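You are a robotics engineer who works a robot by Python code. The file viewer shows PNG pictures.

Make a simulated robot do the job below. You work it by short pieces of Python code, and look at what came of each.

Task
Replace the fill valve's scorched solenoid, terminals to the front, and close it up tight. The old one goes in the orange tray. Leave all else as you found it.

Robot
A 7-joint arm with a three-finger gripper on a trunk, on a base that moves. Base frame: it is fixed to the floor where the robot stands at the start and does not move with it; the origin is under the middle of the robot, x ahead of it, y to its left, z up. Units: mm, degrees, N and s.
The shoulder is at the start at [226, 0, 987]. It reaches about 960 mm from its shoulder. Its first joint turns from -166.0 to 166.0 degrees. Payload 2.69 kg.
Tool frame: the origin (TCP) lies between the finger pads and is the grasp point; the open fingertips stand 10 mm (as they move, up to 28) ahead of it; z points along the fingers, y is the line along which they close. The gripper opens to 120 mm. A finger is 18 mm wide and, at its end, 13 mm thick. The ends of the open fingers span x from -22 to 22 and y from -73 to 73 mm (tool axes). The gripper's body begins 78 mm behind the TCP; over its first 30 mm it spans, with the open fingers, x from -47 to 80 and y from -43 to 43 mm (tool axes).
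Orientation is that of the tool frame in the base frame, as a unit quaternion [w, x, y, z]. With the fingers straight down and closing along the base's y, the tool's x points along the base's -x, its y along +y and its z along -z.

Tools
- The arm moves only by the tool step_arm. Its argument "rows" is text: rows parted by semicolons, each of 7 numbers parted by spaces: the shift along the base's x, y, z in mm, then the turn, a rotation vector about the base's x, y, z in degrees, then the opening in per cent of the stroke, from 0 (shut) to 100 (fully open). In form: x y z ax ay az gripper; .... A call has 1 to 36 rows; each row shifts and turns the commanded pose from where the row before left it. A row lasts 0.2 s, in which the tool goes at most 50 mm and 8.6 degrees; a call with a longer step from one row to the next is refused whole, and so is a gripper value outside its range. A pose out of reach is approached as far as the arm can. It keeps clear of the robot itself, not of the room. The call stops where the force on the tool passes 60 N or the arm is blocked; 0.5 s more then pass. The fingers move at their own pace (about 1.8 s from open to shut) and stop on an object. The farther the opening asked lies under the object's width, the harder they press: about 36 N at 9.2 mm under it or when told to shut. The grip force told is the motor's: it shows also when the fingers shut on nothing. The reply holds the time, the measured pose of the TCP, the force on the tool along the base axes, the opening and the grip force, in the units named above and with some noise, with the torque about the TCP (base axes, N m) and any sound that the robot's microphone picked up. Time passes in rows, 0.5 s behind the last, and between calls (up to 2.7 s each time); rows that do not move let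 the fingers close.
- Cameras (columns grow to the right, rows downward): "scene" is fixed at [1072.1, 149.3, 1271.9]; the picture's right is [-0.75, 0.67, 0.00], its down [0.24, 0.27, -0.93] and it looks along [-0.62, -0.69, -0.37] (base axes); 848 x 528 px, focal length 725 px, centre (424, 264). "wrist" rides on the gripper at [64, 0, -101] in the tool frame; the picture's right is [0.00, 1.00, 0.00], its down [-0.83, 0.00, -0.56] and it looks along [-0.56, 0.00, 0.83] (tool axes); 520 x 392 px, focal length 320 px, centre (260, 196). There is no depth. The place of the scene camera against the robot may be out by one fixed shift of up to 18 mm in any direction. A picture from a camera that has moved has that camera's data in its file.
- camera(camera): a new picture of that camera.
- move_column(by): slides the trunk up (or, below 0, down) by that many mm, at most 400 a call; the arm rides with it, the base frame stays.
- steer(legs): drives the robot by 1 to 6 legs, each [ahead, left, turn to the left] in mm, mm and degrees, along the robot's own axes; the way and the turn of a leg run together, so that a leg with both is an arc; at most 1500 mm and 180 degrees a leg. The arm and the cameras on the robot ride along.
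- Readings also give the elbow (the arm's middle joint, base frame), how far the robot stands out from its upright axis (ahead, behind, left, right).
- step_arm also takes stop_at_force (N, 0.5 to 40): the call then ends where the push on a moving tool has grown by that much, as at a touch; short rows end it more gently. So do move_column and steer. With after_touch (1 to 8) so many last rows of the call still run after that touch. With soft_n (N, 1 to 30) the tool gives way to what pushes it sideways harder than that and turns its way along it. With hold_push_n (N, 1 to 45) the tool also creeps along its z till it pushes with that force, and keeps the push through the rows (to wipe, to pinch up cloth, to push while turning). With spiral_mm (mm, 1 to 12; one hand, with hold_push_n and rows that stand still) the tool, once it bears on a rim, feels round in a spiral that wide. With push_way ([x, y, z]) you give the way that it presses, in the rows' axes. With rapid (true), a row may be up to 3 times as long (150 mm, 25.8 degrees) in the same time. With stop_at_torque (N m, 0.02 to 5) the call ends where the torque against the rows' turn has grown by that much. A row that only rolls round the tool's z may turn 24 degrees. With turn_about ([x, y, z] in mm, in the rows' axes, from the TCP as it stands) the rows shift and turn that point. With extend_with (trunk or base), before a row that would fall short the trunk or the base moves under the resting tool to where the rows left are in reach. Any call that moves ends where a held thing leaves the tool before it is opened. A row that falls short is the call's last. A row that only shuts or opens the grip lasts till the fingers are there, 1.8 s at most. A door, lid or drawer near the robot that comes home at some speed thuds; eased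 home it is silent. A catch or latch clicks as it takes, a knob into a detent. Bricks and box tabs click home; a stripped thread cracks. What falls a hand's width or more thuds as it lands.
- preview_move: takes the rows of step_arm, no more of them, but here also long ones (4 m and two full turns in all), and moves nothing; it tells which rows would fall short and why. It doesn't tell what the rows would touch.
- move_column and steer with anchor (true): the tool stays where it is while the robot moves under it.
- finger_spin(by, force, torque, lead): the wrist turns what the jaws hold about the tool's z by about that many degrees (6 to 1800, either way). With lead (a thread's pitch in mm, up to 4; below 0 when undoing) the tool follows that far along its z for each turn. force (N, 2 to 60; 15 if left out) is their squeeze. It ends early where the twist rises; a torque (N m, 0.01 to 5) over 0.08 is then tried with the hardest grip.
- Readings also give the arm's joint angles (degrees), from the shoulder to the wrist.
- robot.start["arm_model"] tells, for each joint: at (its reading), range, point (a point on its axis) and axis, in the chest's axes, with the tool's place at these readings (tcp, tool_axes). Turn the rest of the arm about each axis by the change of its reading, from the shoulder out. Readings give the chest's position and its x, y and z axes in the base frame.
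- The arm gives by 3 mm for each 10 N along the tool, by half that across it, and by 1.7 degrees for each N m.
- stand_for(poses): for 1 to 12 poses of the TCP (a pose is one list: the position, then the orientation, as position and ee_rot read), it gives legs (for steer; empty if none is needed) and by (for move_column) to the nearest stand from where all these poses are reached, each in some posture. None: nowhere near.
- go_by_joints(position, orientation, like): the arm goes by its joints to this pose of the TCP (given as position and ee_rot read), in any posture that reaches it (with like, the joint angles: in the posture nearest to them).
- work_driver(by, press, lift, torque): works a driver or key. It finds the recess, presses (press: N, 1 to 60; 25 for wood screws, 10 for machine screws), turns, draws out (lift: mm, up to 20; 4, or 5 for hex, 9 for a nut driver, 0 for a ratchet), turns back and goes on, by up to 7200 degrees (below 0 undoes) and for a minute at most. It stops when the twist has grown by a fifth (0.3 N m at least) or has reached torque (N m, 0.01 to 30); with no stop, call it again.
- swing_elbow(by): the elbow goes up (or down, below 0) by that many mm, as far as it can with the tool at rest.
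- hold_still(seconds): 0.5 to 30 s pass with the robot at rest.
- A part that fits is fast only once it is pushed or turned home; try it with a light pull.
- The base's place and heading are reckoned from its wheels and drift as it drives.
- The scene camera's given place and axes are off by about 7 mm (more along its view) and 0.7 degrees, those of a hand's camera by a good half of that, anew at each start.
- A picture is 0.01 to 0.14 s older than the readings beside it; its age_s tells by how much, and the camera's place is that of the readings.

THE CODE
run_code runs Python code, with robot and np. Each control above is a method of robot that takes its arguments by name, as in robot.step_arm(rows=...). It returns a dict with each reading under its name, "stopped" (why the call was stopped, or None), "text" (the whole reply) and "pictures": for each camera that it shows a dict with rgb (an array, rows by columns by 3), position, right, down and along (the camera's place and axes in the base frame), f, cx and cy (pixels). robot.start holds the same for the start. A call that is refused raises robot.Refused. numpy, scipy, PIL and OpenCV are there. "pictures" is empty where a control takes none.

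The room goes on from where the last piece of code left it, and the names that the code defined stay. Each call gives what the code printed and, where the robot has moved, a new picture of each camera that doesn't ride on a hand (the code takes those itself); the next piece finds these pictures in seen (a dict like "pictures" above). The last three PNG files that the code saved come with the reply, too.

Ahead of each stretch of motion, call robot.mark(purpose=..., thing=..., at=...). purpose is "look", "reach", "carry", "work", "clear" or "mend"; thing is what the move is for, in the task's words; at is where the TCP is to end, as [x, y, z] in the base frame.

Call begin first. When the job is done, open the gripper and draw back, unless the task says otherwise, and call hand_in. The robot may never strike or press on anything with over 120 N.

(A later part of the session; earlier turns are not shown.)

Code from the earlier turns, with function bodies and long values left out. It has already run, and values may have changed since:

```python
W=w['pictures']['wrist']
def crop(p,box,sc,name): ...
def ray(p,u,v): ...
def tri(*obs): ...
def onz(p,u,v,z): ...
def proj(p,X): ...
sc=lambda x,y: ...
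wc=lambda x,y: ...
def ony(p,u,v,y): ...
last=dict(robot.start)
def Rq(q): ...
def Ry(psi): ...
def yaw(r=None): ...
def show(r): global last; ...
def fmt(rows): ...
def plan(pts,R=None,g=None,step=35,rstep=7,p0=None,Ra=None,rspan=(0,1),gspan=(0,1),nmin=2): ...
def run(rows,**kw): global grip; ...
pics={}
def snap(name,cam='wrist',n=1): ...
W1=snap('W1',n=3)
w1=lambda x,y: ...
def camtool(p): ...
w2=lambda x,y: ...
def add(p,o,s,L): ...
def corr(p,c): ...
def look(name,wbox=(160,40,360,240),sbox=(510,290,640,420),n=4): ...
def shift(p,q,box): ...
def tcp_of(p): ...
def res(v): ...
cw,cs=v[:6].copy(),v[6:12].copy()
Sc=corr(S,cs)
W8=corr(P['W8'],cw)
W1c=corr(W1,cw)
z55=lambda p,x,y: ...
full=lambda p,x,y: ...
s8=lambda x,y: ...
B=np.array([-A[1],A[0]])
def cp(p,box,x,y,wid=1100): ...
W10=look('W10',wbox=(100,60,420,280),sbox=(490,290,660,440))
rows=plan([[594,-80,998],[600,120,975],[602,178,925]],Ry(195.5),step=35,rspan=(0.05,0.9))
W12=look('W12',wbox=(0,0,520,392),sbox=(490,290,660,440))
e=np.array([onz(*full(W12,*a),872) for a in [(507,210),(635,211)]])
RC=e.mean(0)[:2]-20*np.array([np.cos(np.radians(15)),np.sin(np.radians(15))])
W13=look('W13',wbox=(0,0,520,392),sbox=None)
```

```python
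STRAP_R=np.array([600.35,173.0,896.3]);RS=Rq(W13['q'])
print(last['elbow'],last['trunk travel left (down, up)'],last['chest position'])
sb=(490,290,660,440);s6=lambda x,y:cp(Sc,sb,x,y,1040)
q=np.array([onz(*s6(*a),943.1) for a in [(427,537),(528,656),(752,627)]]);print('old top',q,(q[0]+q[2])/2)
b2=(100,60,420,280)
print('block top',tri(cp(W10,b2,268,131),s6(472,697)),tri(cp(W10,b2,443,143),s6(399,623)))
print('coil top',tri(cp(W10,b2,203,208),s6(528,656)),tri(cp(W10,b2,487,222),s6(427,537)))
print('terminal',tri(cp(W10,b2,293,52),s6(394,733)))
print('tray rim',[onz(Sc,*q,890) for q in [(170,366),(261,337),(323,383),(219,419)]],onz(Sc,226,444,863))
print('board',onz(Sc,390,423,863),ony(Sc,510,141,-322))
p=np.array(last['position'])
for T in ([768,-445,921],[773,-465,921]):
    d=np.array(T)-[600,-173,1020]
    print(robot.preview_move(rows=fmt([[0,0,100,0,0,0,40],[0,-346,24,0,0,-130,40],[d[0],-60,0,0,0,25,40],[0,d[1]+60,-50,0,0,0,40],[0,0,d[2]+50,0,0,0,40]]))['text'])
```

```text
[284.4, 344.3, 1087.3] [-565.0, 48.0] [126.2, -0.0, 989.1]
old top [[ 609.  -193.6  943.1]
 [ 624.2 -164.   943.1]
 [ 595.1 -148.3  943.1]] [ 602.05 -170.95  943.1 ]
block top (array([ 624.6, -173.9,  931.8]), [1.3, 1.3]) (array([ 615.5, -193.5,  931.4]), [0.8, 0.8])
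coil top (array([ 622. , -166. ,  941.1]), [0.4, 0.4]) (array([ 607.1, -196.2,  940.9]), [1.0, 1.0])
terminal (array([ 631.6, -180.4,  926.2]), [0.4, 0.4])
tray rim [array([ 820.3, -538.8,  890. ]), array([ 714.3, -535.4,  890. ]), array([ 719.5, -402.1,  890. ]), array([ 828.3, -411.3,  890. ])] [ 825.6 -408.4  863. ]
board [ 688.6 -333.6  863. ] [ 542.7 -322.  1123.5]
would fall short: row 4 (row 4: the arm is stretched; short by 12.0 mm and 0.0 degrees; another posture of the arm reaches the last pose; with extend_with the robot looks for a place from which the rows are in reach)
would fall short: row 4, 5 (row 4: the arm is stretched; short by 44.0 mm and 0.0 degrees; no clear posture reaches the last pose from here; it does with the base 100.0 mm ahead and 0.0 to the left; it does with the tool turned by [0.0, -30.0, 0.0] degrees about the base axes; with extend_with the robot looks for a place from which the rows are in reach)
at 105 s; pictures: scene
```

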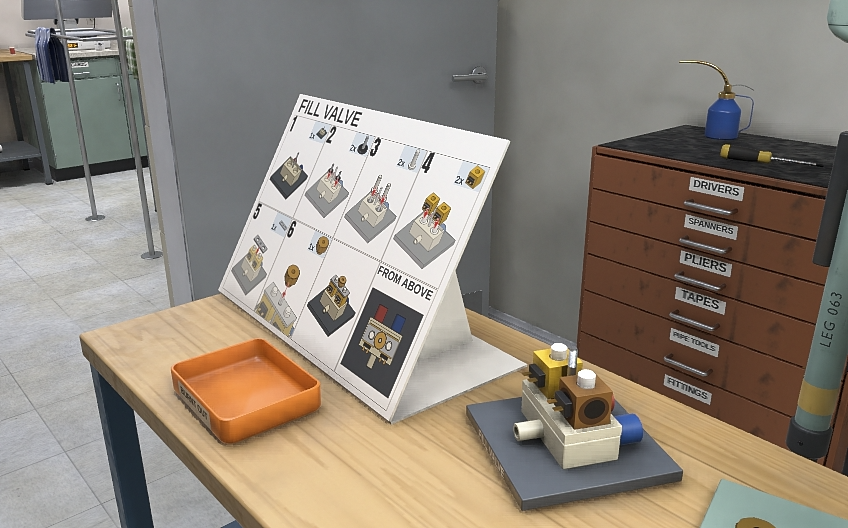

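```python
Wc=corr(W,cw);print('table edge',onz(Wc,260,140.5,863),onz(W1c,340,0,863),onz(W1c,372,108,863),'leg foot',onz(Wc,120,31,0))
OLD=np.array([600.6,-173.3])
robot.mark(purpose='clear',thing="fill valve's retaining strap",at=[600,173,935])
run([[0,0,0,0,0,0,84]])
robot.mark(purpose='reach',thing="scorched solenoid",at=[*OLD,962])
rows=plan([[600.3,172,935],[600,90,990],[600,-110,1005],[*OLD,996]],Ry(64.3),g=38,step=35,rstep=8,gspan=(0.15,0.8),rspan=(0.1,0.95))
print(len(rows),robot.preview_move(rows=fmt(rows))['text'])
run(rows)
W14=look('W14',wbox=(140,20,380,240),sbox=(490,290,660,440))
```

```text
table edge [ 432.5 -279.9  863. ] [ 436.4 -224.7  863. ] [ 436.6 -116.1  863. ] leg foot [ 446.8 -727.1    0. ]
t 105.8 pos [600.1, 175.7, 896.1] yaw [-164.83   -0.21    0.14] F [0.0, -0.5, 0.0] T [0.03, 0.01, 0.02] w 100.9 gf 0.1 stop None
    mean force: [0.33, -0.12, 0.0] | joint angles: [-86.3, 104.1, 75.9, 117.2, 71.2, 95.4, -48.8] | joints allow a turn about the tool's z of: [220.0, -60.0]
26 every row is in reach
t 111.4 pos [600.8, -174.1, 995.8] yaw [64.42  0.06  0.1 ] F [-0.4, -0.4, 0.8] T [0.01, -0.01, -0.03] w 46.8 gf 0.1 stop None
    joint angles: [-33.7, 108.8, 65.6, 108.1, 63.5, 105.9, 33.4] | joints allow a turn about the tool's z of: [140.0, -210.0]
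tcp [ 600.52 -177.15  995.74] [64.3   0.02  0.05]
at 111 s; pictures: scene, c.png, b.png
```

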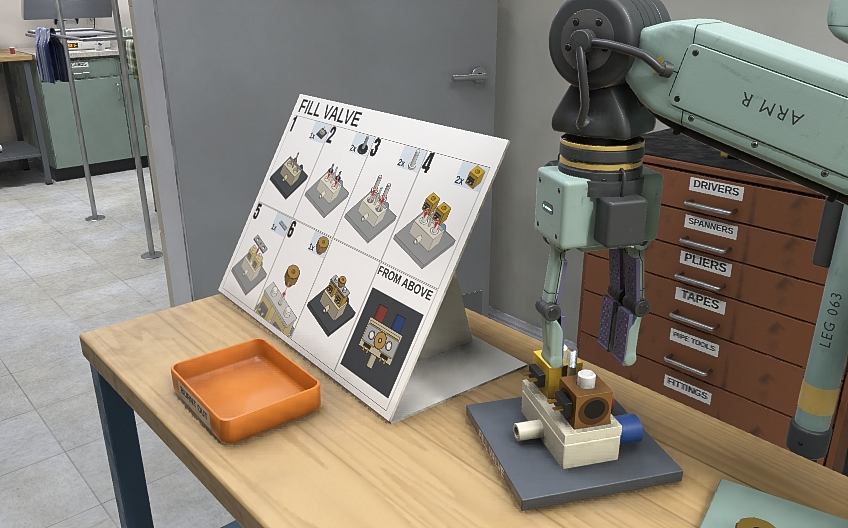

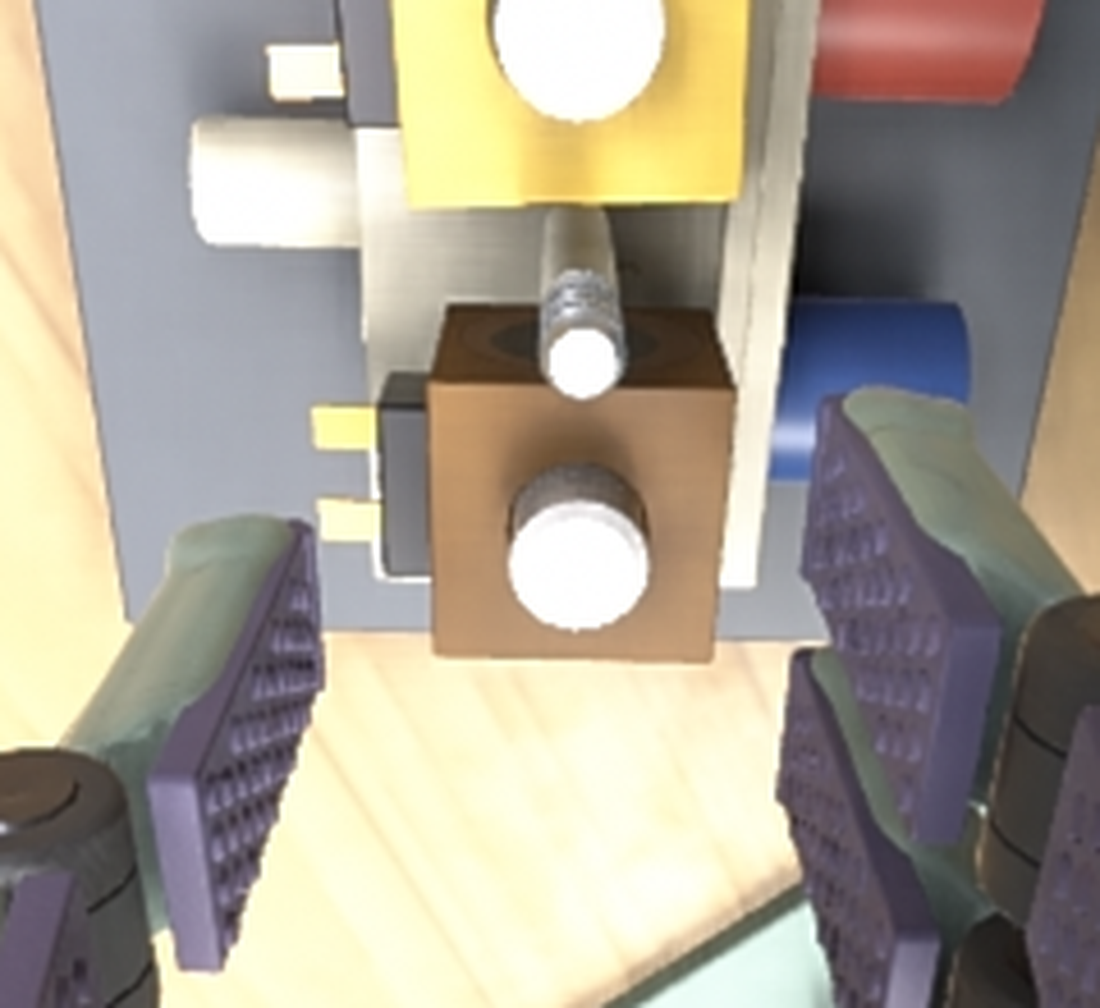

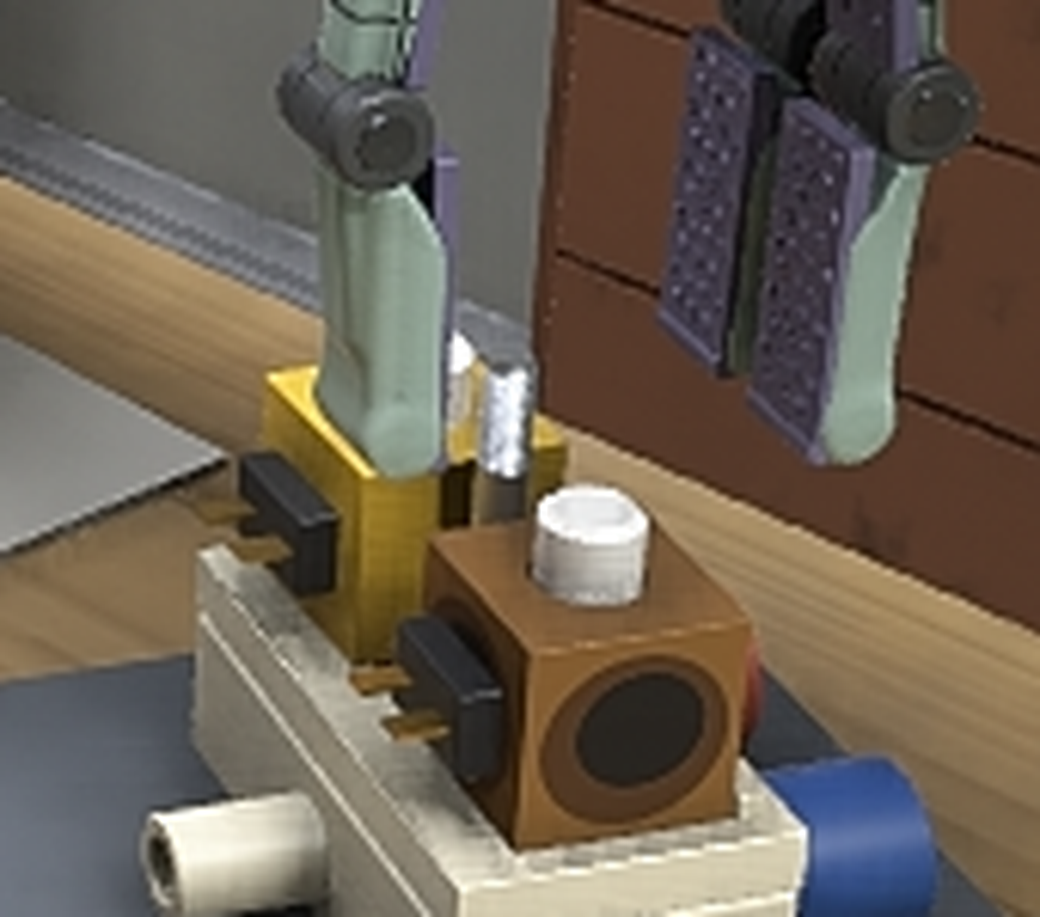

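```python
b3=(140,20,380,240)
cs4=[(426,380),(736,389),(712,661),(435,655)]
print([tri(cp(W14,b3,*a),cp(W10,b2,*b)) for a,b in [(cs4[0],(487,222)),(cs4[3],(203,208))]])
q=np.array([onz(*cp(W14,b3,*a),942.5) for a in cs4]);print(q,q.mean(0),np.linalg.norm(q-np.roll(q,1,0),axis=1))
d=q[3]-q[0]+q[2]-q[1];th=np.degrees(np.arctan2(d[1],d[0]));print(th)
OLD=q.mean(0)[:2]
run(plan([[*OLD,975],[*OLD,962.3]],Ry(th),step=12),stop_at_force=5)
run([[0,0,0,0,0,0,23.5]]*2)
W15=look('W15',wbox=b3,sbox=sb)
```

```text
[(array([ 607.2, -196.2,  939.1]), [0.3, 0.3]), (array([ 622. , -165.6,  939.7]), [0.1, 0.1])]
[[ 606.5 -196.8  942.5]
 [ 576.6 -181.7  942.5]
 [ 591.3 -151.8  942.5]
 [ 621.2 -166.8  942.5]] [ 598.9   -174.275  942.5  ] [33.40793319 33.49656699 33.31816321 33.45160684]
63.8573631363642
t 113.2 pos [598.6, -171.9, 961.4] yaw [63.76  0.   -0.  ] F [0.3, -0.1, -0.3] T [0.01, 0.01, -0.03] w 46.8 gf 0.0 stop None
    joint angles: [-35.1, 106.2, 67.9, 112.2, 66.0, 103.3, 33.1] | joints allow a turn about the tool's z of: [140.0, -210.0]
t 114.2 pos [598.7, -171.4, 961.9] yaw [63.85 -0.16 -0.04] F [3.4, -1.8, 2.0] T [-0.08, -0.09, -0.04] w 34.0 gf 20.8 stop None
    mean force: [2.14, -0.87, 1.1] | joint angles: [-35.1, 106.2, 67.8, 112.2, 66.2, 103.2, 33.1] | joints allow a turn about the tool's z of: [140.0, -210.0]
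tcp [ 599.52 -173.6   962.48] [63.85 -0.23 -0.14]
at 114 s; pictures: scene, c.png, b.png
```

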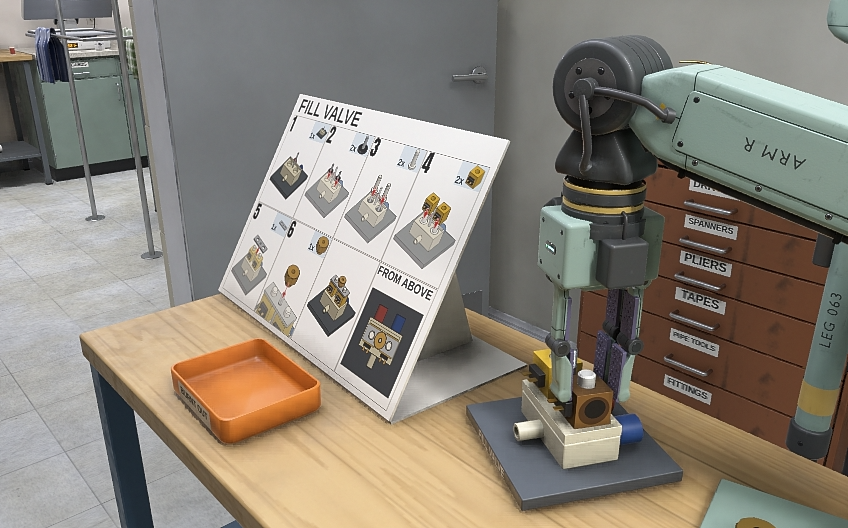

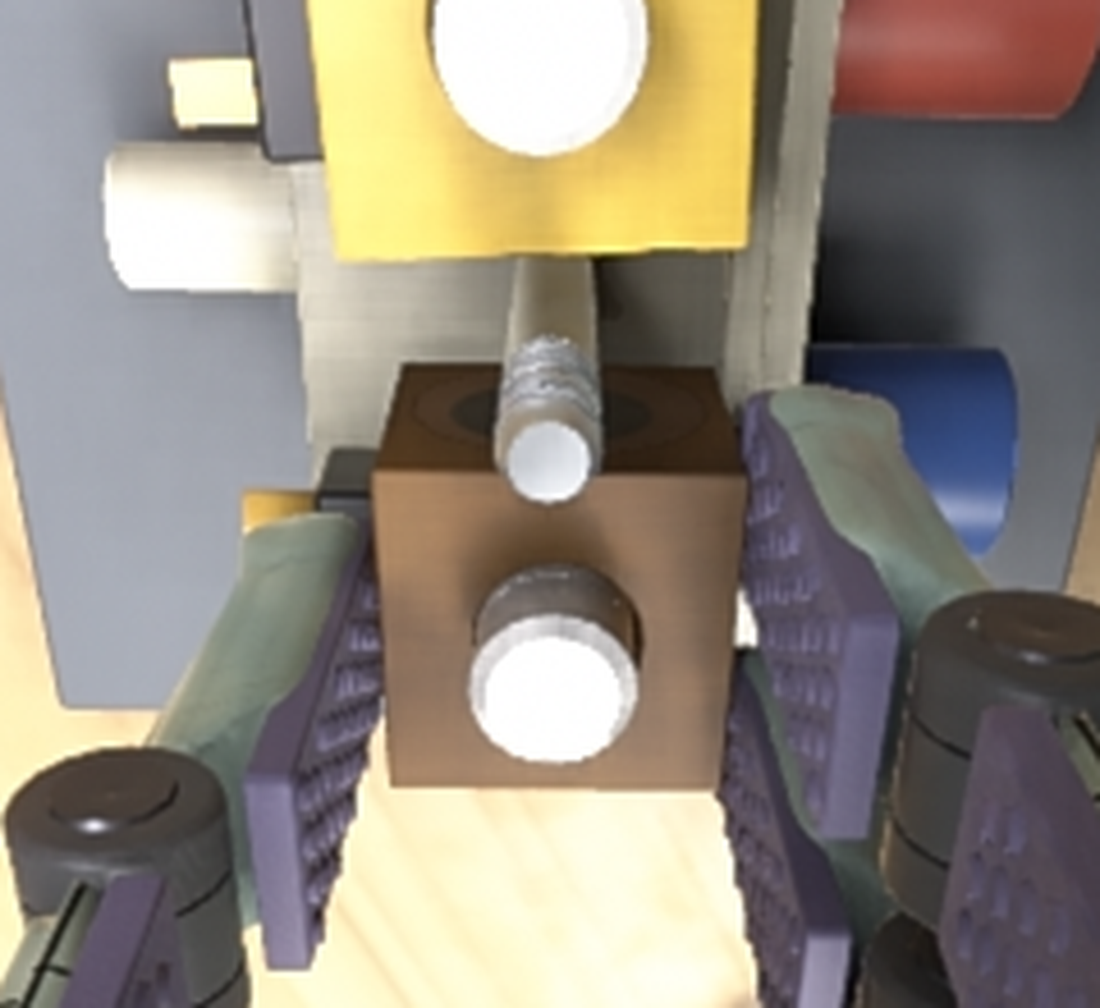

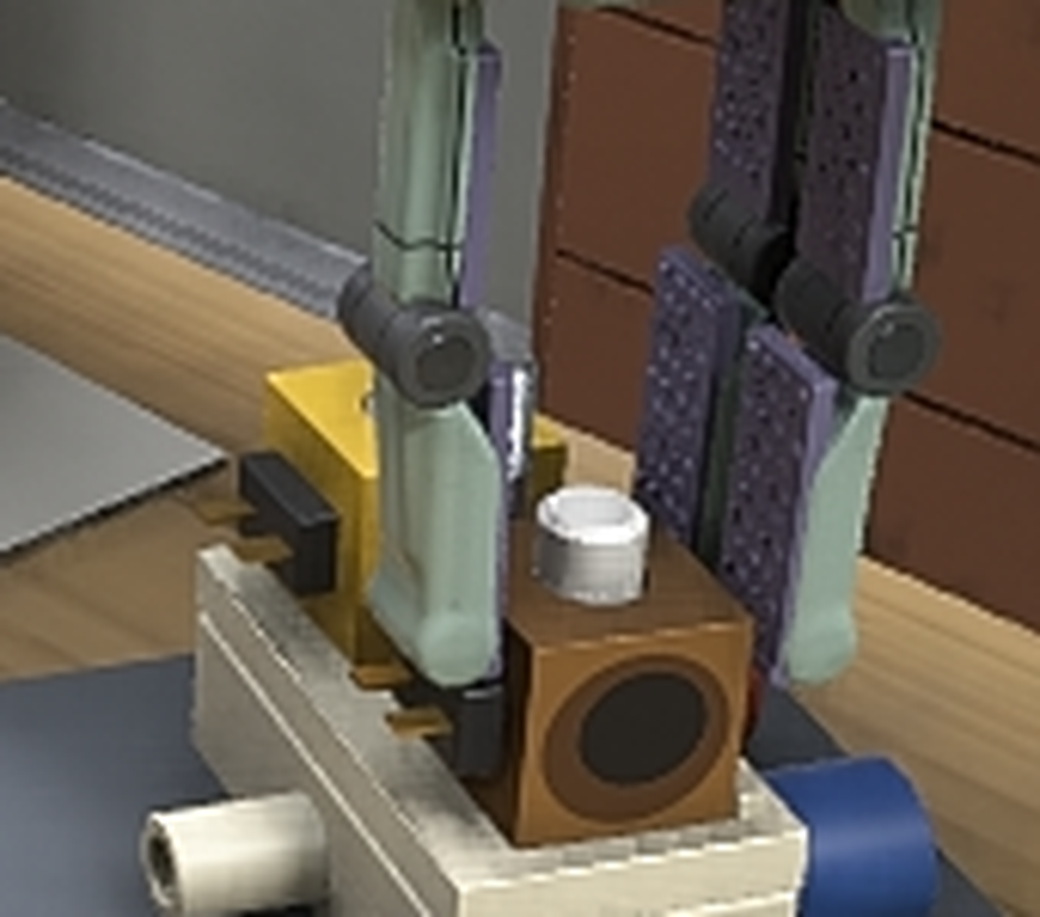

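```python
robot.mark(purpose='carry',thing="scorched solenoid",at=[773,-458,921])
run([[*(-1.1*B),0.5,0,0,0,23.5]]+[[0,0,4,0,0,0,23.5]]*4,stop_at_force=8)
W16=look('W16',wbox=b3,sbox=sb)
```

```text
t 115.5 pos [598.0, -170.7, 979.0] yaw [63.76  0.06  0.1 ] F [-0.5, -0.5, -1.4] T [0.03, 0.0, 0.02] w 34.0 gf 20.6 stop None
    joint angles: [-34.6, 107.5, 66.6, 110.4, 64.7, 104.6, 33.4] | joints allow a turn about the tool's z of: [140.0, -210.0]
tcp [ 599.01 -174.11  977.68] [63.94  0.06  0.11]
at 116 s; pictures: scene, c.png, b.png
```

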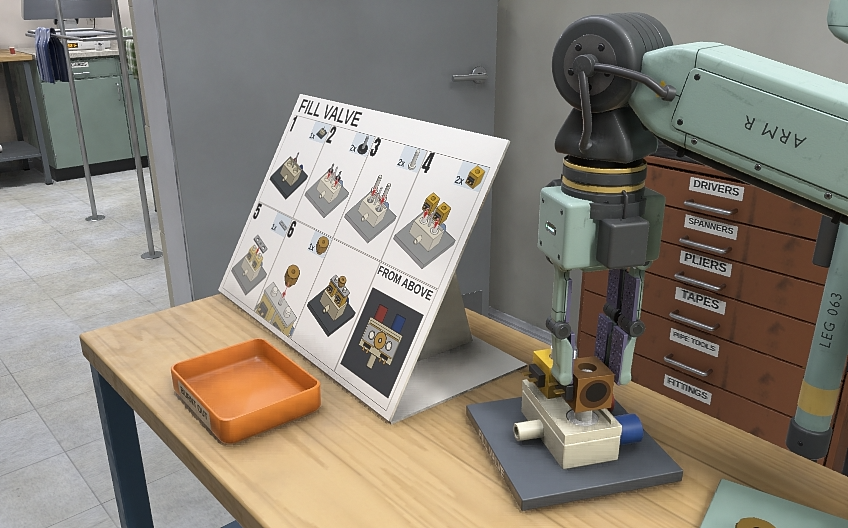

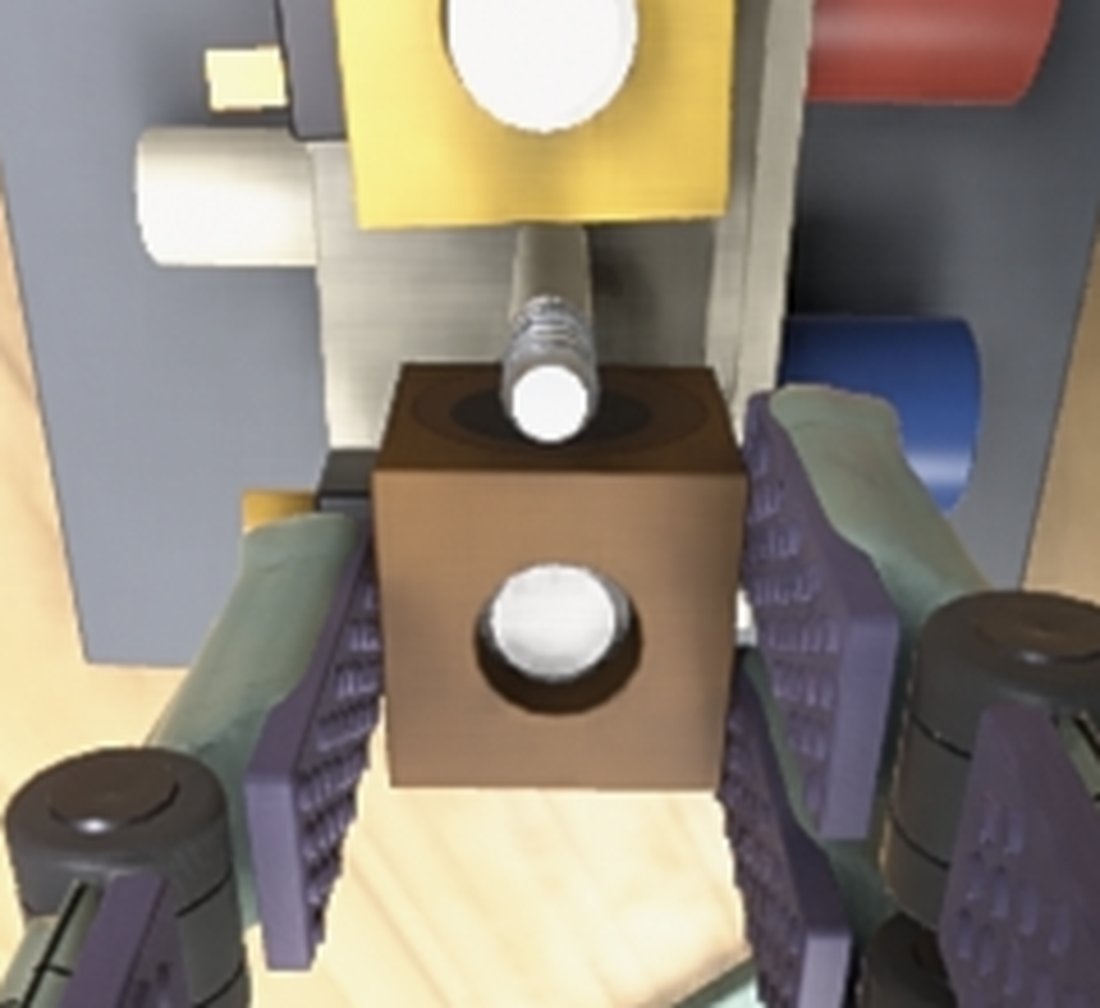

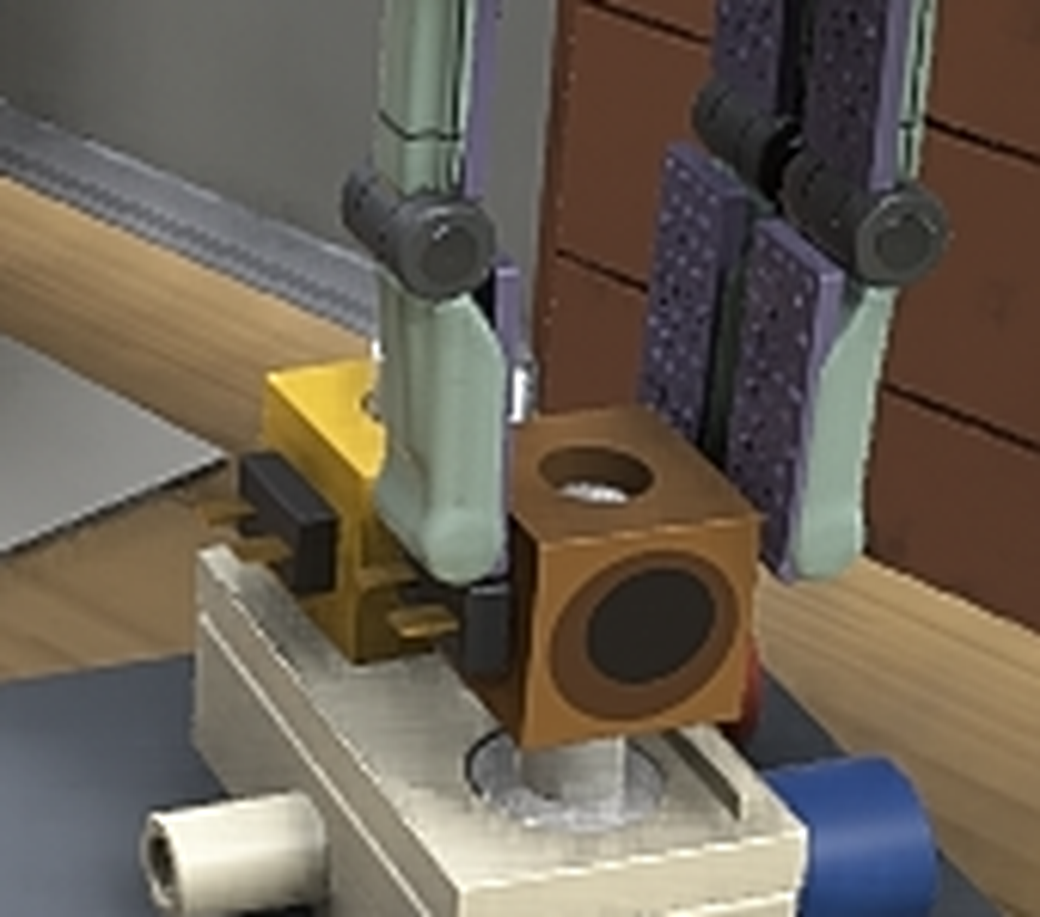

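```python
run([[0,0,6,0,0,0,23.5]]+[[0,0,10,0,0,0,23.5]]*3)
W17=look('W17',wbox=b3,sbox=sb)
print(last['elbow'],last['stands out'],last['robot x, y, heading'],last['chest position'])
```

```text
t 116.7 pos [598.5, -172.7, 1015.7] yaw [63.76  0.   -0.  ] F [-0.1, -0.2, -0.5] T [-0.01, -0.05, -0.01] w 34.0 gf 20.3 stop None
    joint angles: [-33.8, 110.3, 63.8, 106.4, 61.9, 107.5, 34.4] | joints allow a turn about the tool's z of: [140.0, -210.0]
tcp [ 597.88 -173.16 1016.2 ] [63.79  0.04  0.12]
[519.5, 160.5, 1128.7] [648.0, 306.0, 306.0, 306.0] [-0.0, -5.9, 0.0] [126.2, 0.3, 987.2]
at 117 s; pictures: scene, c.png, b.png
```

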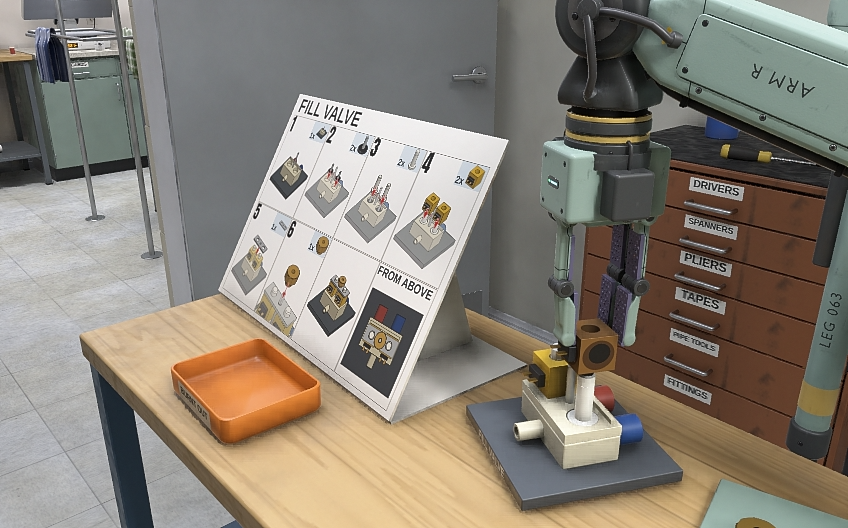

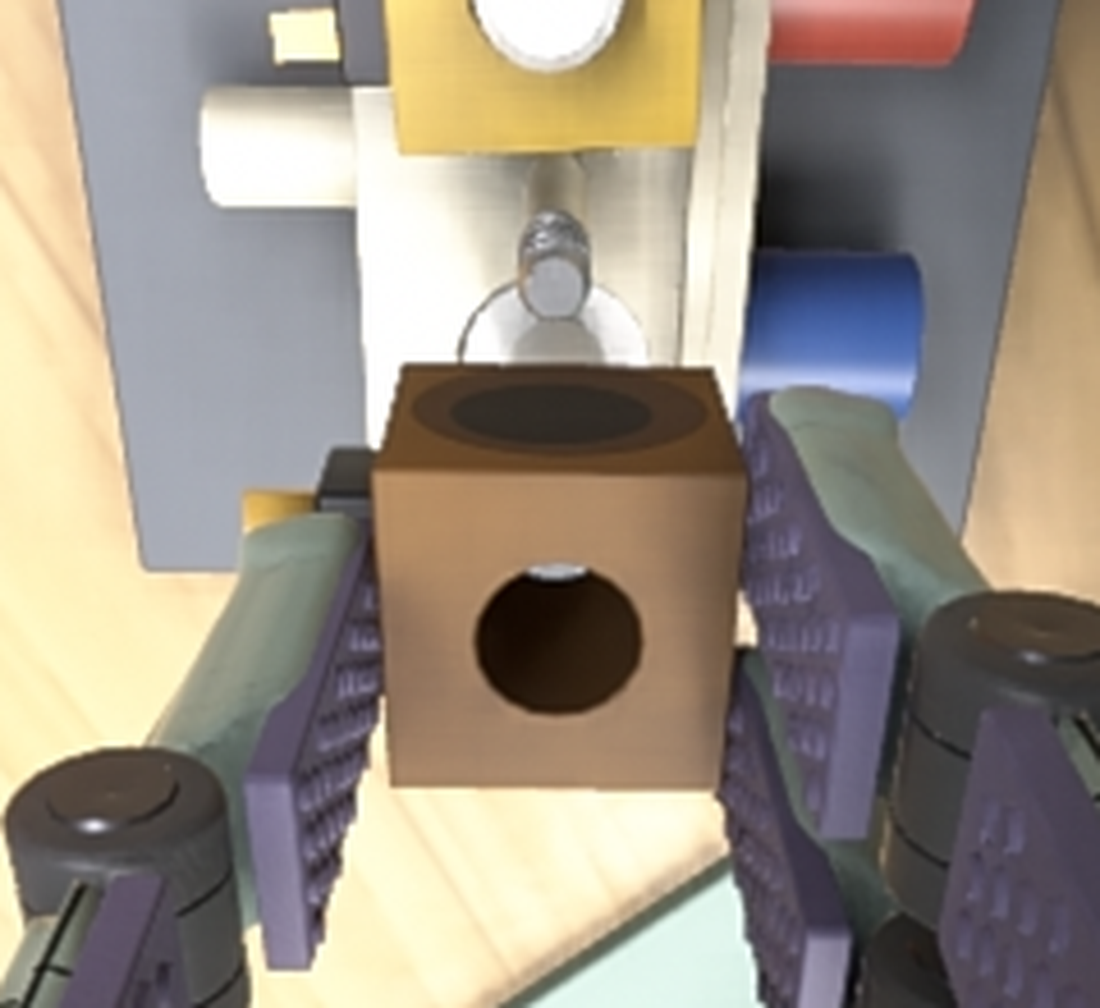

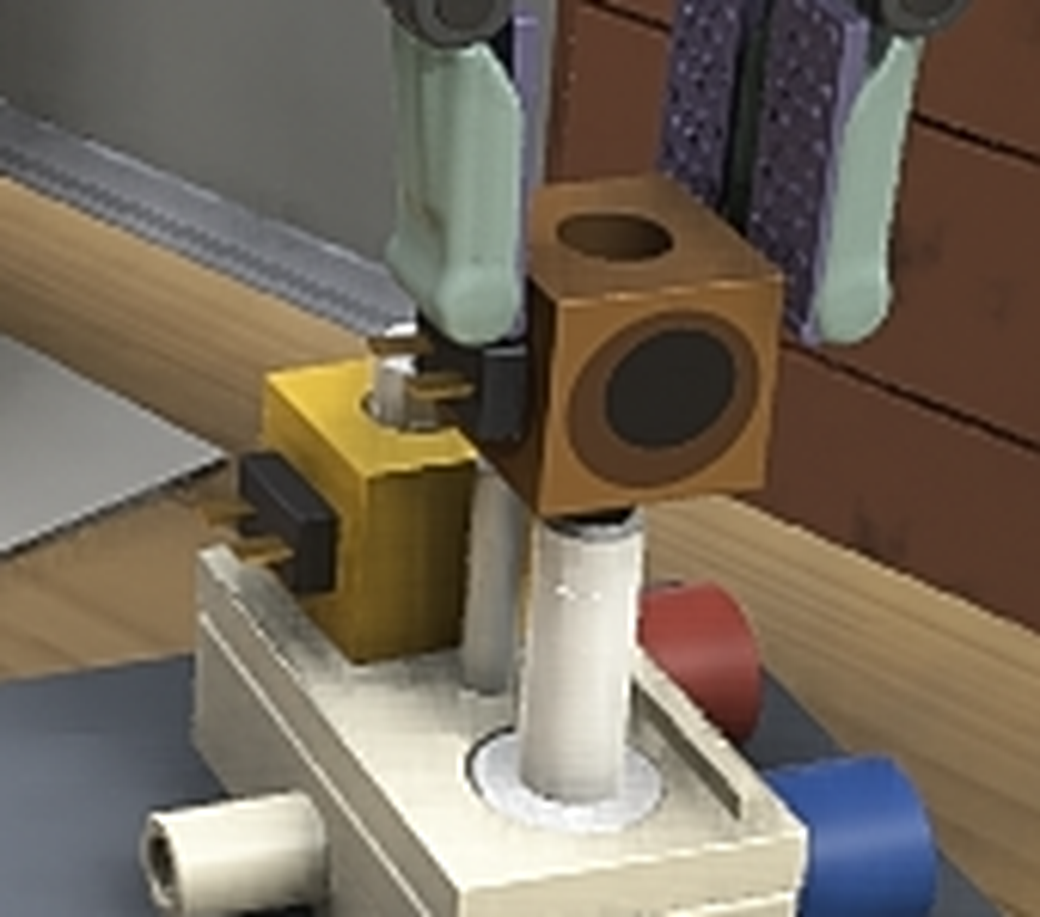

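```python
robot.mark(purpose='carry',thing="scorched solenoid",at=[773,-458,921])
show(robot.steer(legs=[[80,0,0]]))
print(last['elbow'],last['robot x, y, heading'],last['chest position'])
rows=plan([[760,-270,1005],[775,-400,975],[775,-455,950]],Ry(85),step=35)
print(len(rows),robot.preview_move(rows=fmt(rows))['text'])
```

```text
t 118.0 pos [679.3, -171.9, 1013.7] yaw [63.76  0.06  0.1 ] F [0.3, -0.3, -0.8] T [-0.04, 0.03, 0.02] w 34.0 gf 21.1 stop None
    joint angles: [-33.8, 110.3, 63.8, 106.4, 61.9, 107.5, 34.4]
[601.3, 156.4, 1127.9] [82.8, 1.7, 0.1] [205.5, -0.0, 987.6]
13 every row is in reach
at 118 s; pictures: scene
```

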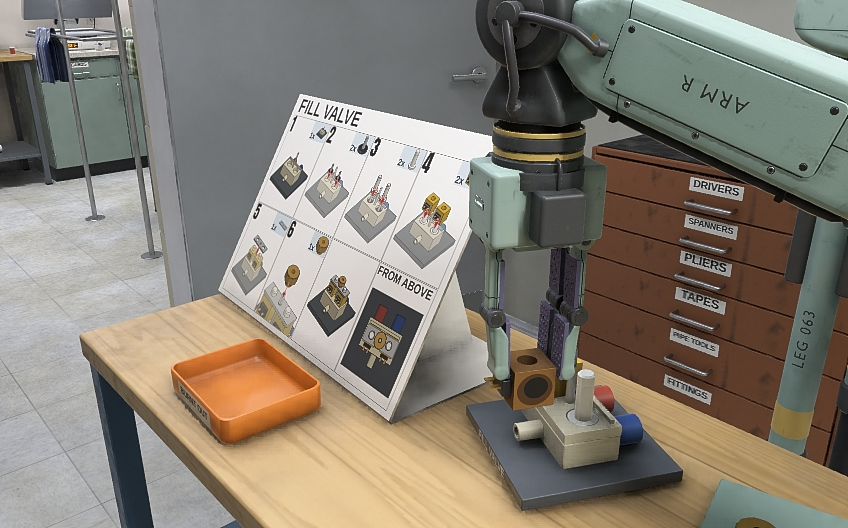

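```python
run(plan([[760,-270,1005],[774,-405,975],[774,-460,945]],Ry(85),step=33))
print(last['elbow'])
W18=look('W18',wbox=(0,0,520,392),sbox=(150,250,350,460))
```

```text
t 121.4 pos [775.7, -458.3, 946.0] yaw [84.89  0.   -0.  ] F [0.1, 0.2, -0.4] T [0.06, 0.05, 0.01] w 34.0 gf 20.3 stop None
    joint angles: [18.7, 108.0, 89.5, 49.1, 76.5, 102.0, 25.7] | joints allow a turn about the tool's z of: [140.0, -200.0]
[621.4, -142.8, 1101.1]
tcp [ 775.57 -460.63  947.2 ] [84.95  0.09  0.01]
at 121 s; pictures: scene, c.png, b.png
```

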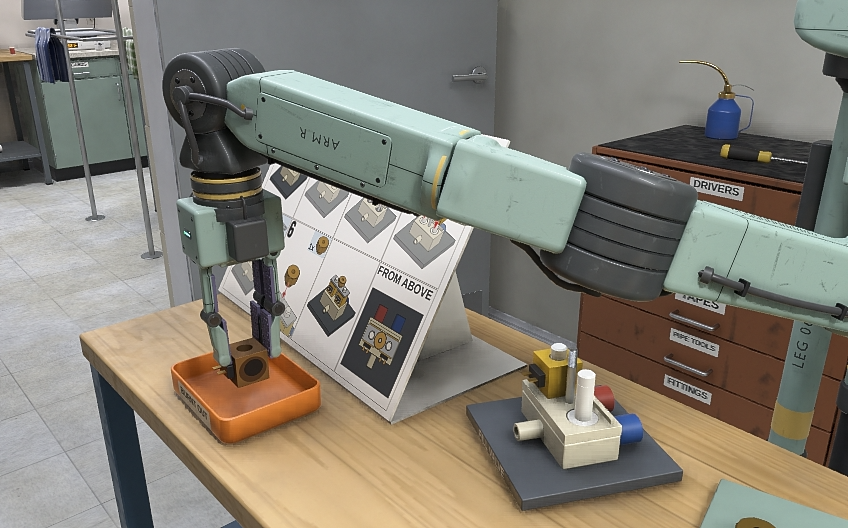

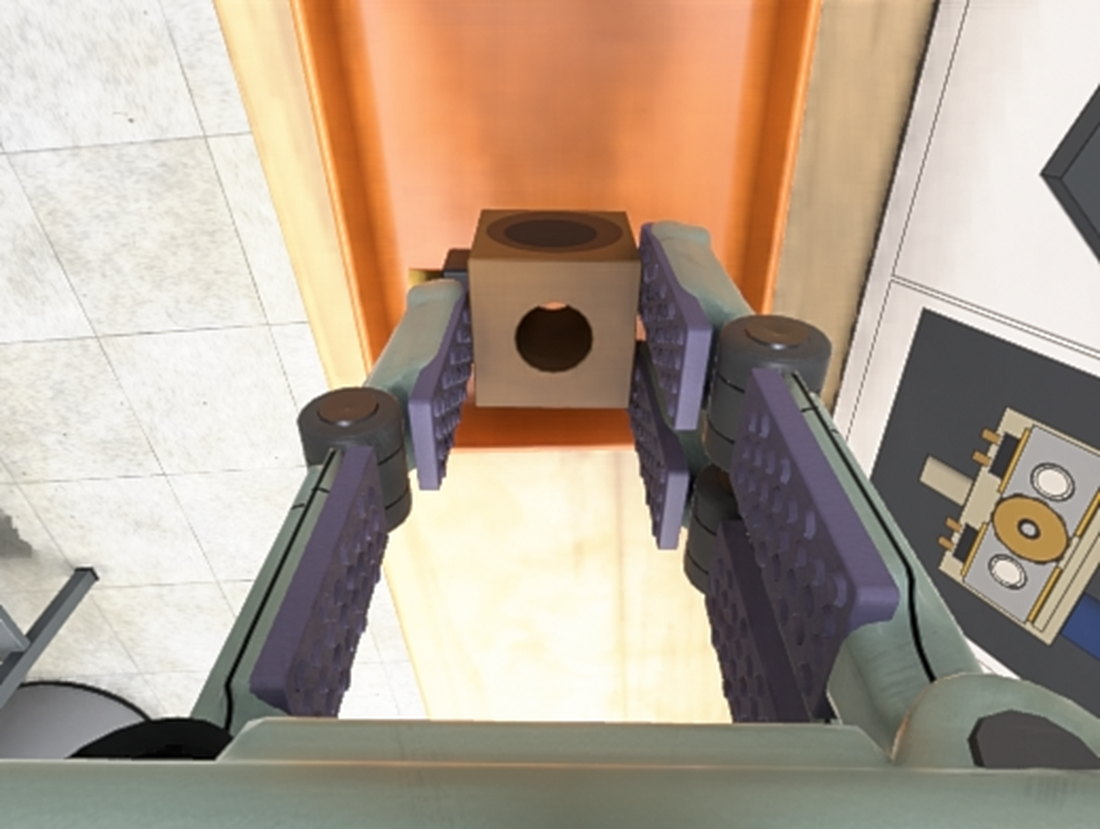

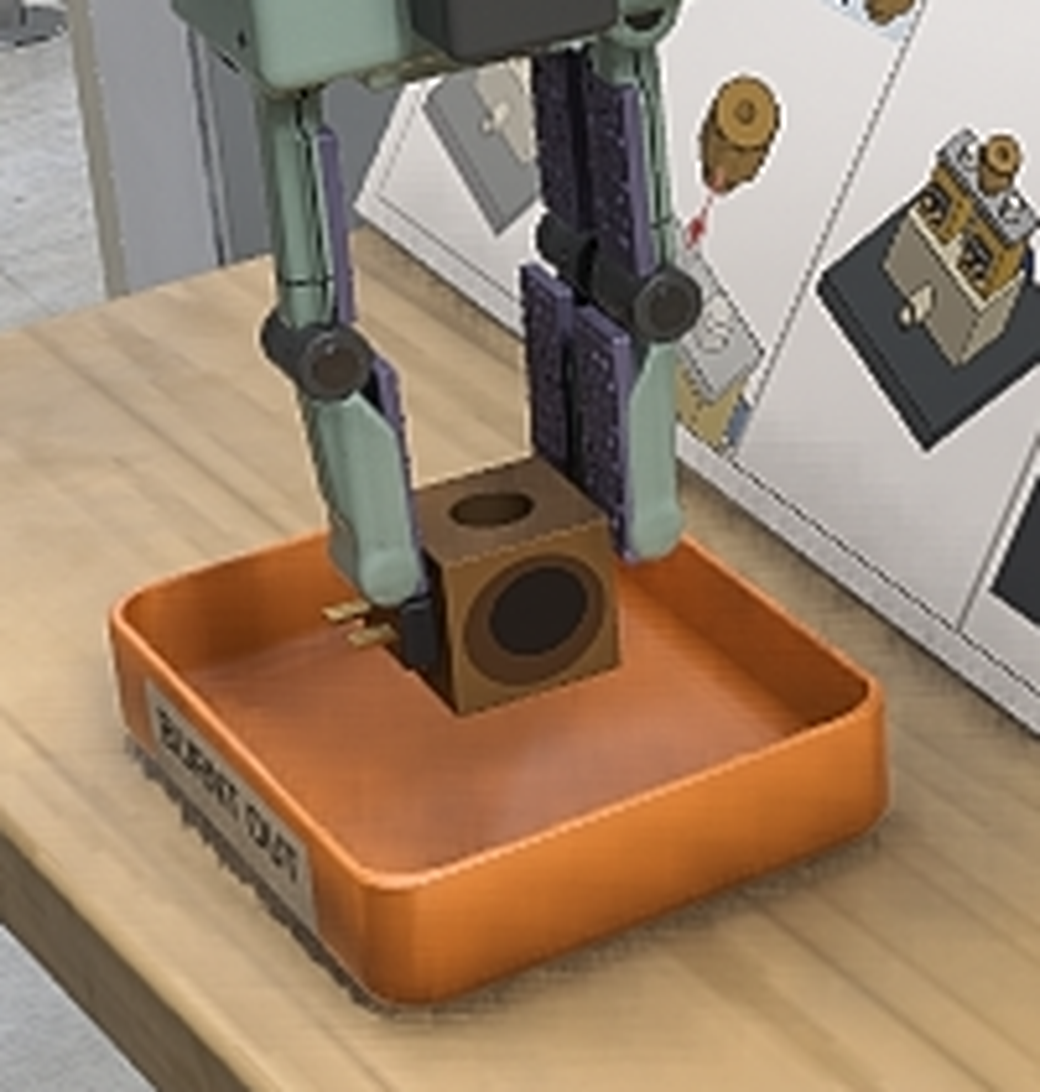

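```python
robot.mark(purpose='carry',thing="scorched solenoid",at=[775,-459,918])
r=run([[0,0,-7,0,0,0,23.5]]*3+[[0,0,-1.5,0,0,0,23.5]]*9,stop_at_force=3)
assert r['stopped'] and r['position'][2]<923
robot.mark(purpose='clear',thing="scorched solenoid",at=[775,-455,955])
run([[0,0,0,0,0,0,39]])
SP=np.array([623.5,75.8])
rows=plan([[775,-453,955],[745,-280,985],[660,-10,975],[*SP,952]],Ry(35),step=38,rspan=(0.08,0.95))
print(len(rows),robot.preview_move(rows=fmt(rows))['text'])
```

```text
t 124.4 pos [775.6, -459.8, 915.6] yaw [84.89  0.   -0.  ] F [-0.5, 0.4, 0.4] T [-0.01, 0.02, -0.02] w 34.0 gf 20.3 stop stopped in row 12: the force on the tool changed by as much as was asked; the commanded pose now lies on the row's line, as far along as the tool got
    joint angles: [17.3, 105.8, 90.1, 52.6, 77.2, 99.4, 24.1] | joints allow a turn about the tool's z of: [140.0, -200.0] | stopped in row 12: the force on the tool changed by as much as was asked; the commanded pose now lies on the row's line, as far along as the tool got
t 125.2 pos [772.7, -458.8, 917.9] yaw [84.89  0.   -0.  ] F [0.4, 0.2, 0.2] T [-0.02, 0.0, -0.01] w 46.8 gf 0.0 stop None
    mean force: [-0.15, -0.18, 0.46] | joint angles: [17.1, 105.8, 90.0, 53.1, 77.1, 99.4, 23.9] | joints allow a turn about the tool's z of: [140.0, -200.0]
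21 every row is in reach
at 125 s; pictures: scene
```

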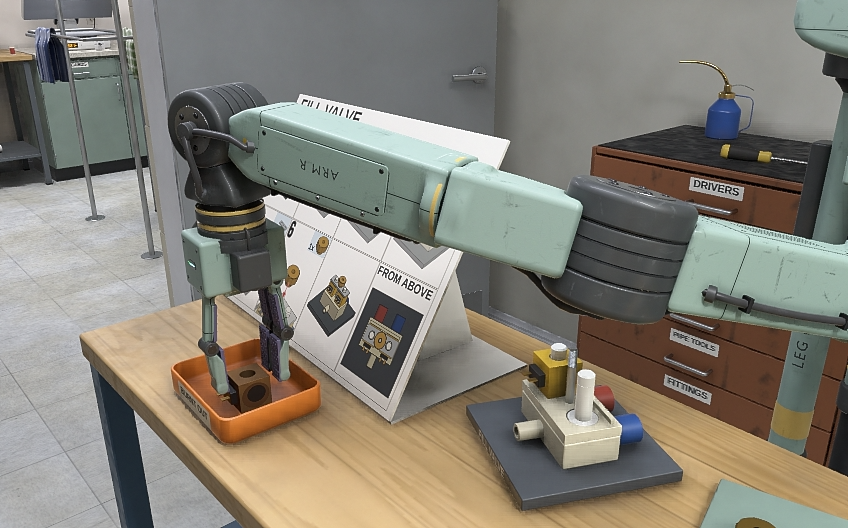

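```python
last['position']=[774.6,-460.8,917]
rows=plan([[774.6,-457,955],[745,-280,985],[660,-10,975],[*SP,952]],Ry(35),step=38,rspan=(0.08,0.95))
robot.mark(purpose='reach',thing="new solenoid",at=[*SP,919])
run(rows)
W19=look('W19',wbox=b3,sbox=None)
crop(pics['W19'],(0,0,520,392),2,'a.png')
```

```text
t 130.1 pos [657.5, -17.6, 971.7] yaw [40.96 -0.33 -0.24] F [0.2, 0.2, 0.4] T [-0.01, 0.03, -0.02] w 46.8 gf 0.0 stop stopped in row 18: the arm was blocked (forearm on something outside); the commanded pose is now the measured one
    joint angles: [-62.9, 106.9, 62.2, 121.6, 60.6, 102.7, 72.6] | joints allow a turn about the tool's z of: [100.0, -70.0] | the forearm leant on something, up to 27 N | stops so far: 1 | stopped in row 18: the arm was blocked (forearm on something outside); the commanded pose is now the measured one
tcp [658.16 -19.43 972.36] [41.01 -0.44 -0.3 ]
at 130 s; pictures: scene, c.png, a.png
```

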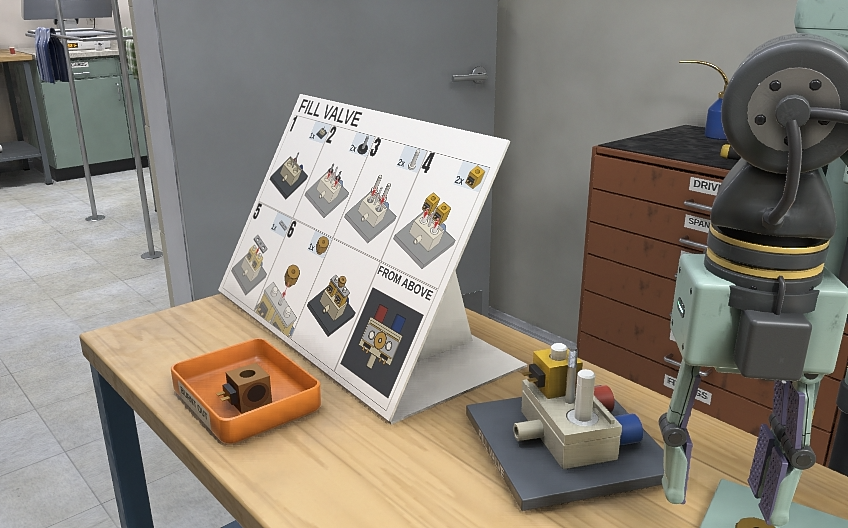

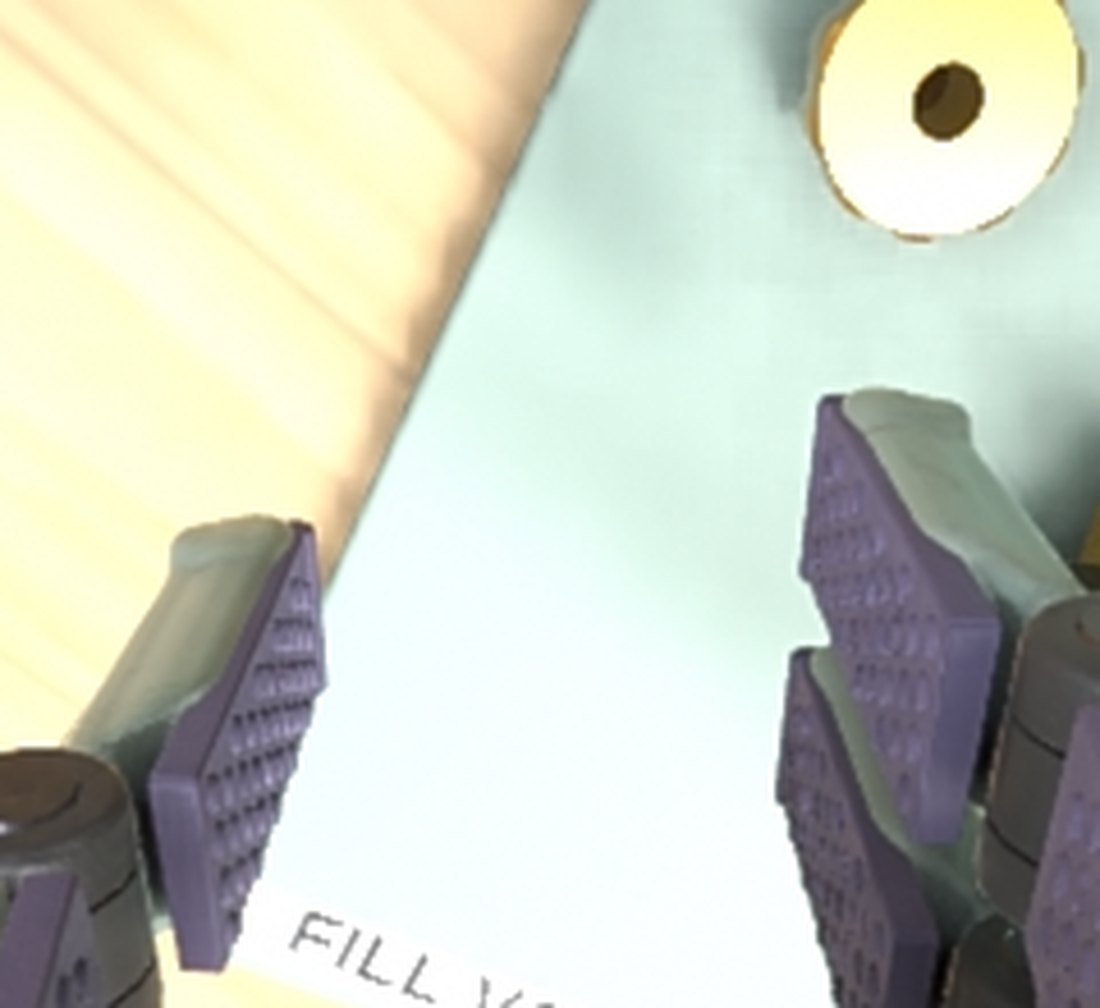

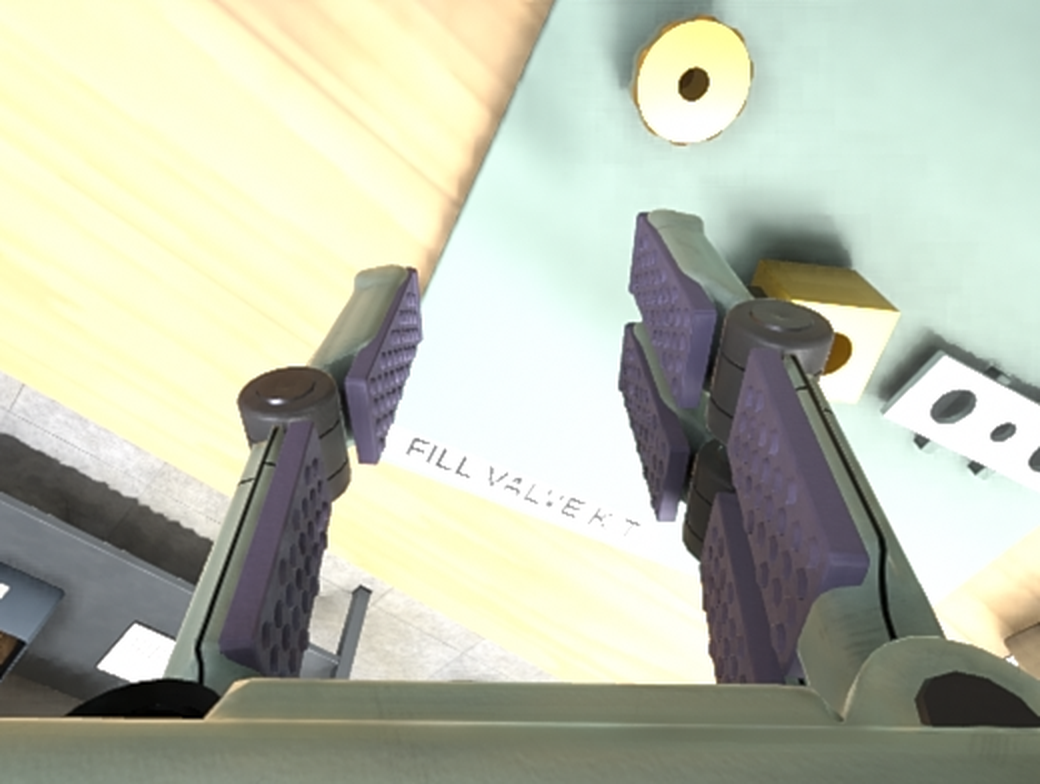

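```python
print(last['text'])
W19b=snap('W19b',n=1) if False else pics['W19']
crop(pics['W19'],(440,240,520,360),10,'a.png')
crop(W1,(300,240,420,360),8,'b.png')
crop(pics['W12'],(0,0,160,392),3,'c.png')
for a in [(515,320),(500,328),(520,285),(480,300)]: print(a,onz(W19,*a,863))
for a in [(0,0),(0,130),(0,265)]: print('W12',a,onz(W12,*a,863))
```

```text
time_s: 130.1
position: [657.5, -17.6, 971.7]
ee_rot: [0.002, -0.35, 0.937, -0.003]
wrist_force: [0.2, 0.2, 0.4]
ft_torque: [-0.01, 0.03, -0.02]
width: 46.8
grasp_force: 0.0
joint angles: [-62.9, 106.9, 62.2, 121.6, 60.6, 102.7, 72.6]
elbow: [491.0, 289.4, 1112.2]
joints allow a turn about the tool's z of: [100.0, -70.0]
the forearm leant on something, up to 27 N
trunk travel left (down, up): [-565.0, 48.0]
robot x, y, heading: [83.2, 1.9, 0.1]
stands out: [623.0, 306.0, 352.0, 306.0]
chest position: [206.2, 0.0, 988.9]
chest axes: [[1.0, 0.0003, 0.0], [-0.0003, 1.0, -0.0002], [0.0, 0.0002, 1.0]]
stops so far: 1
stopped in row 18: the arm was blocked (forearm on something outside); the commanded pose is now the measured one
(515, 320) [655.2 341.7 863. ]
(500, 328) [672.7 343.9 863. ]
(520, 285) [626.7 290.  863. ]
(480, 300) [663.9 282.8 863. ]
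W12 (0, 0) [626.6 305.6 863. ]
W12 (0, 130) [560.3 315.3 863. ]
W12 (0, 265) [447.3 331.9 863. ]
at 130 s; pictures: a.png, b.png, c.png
```

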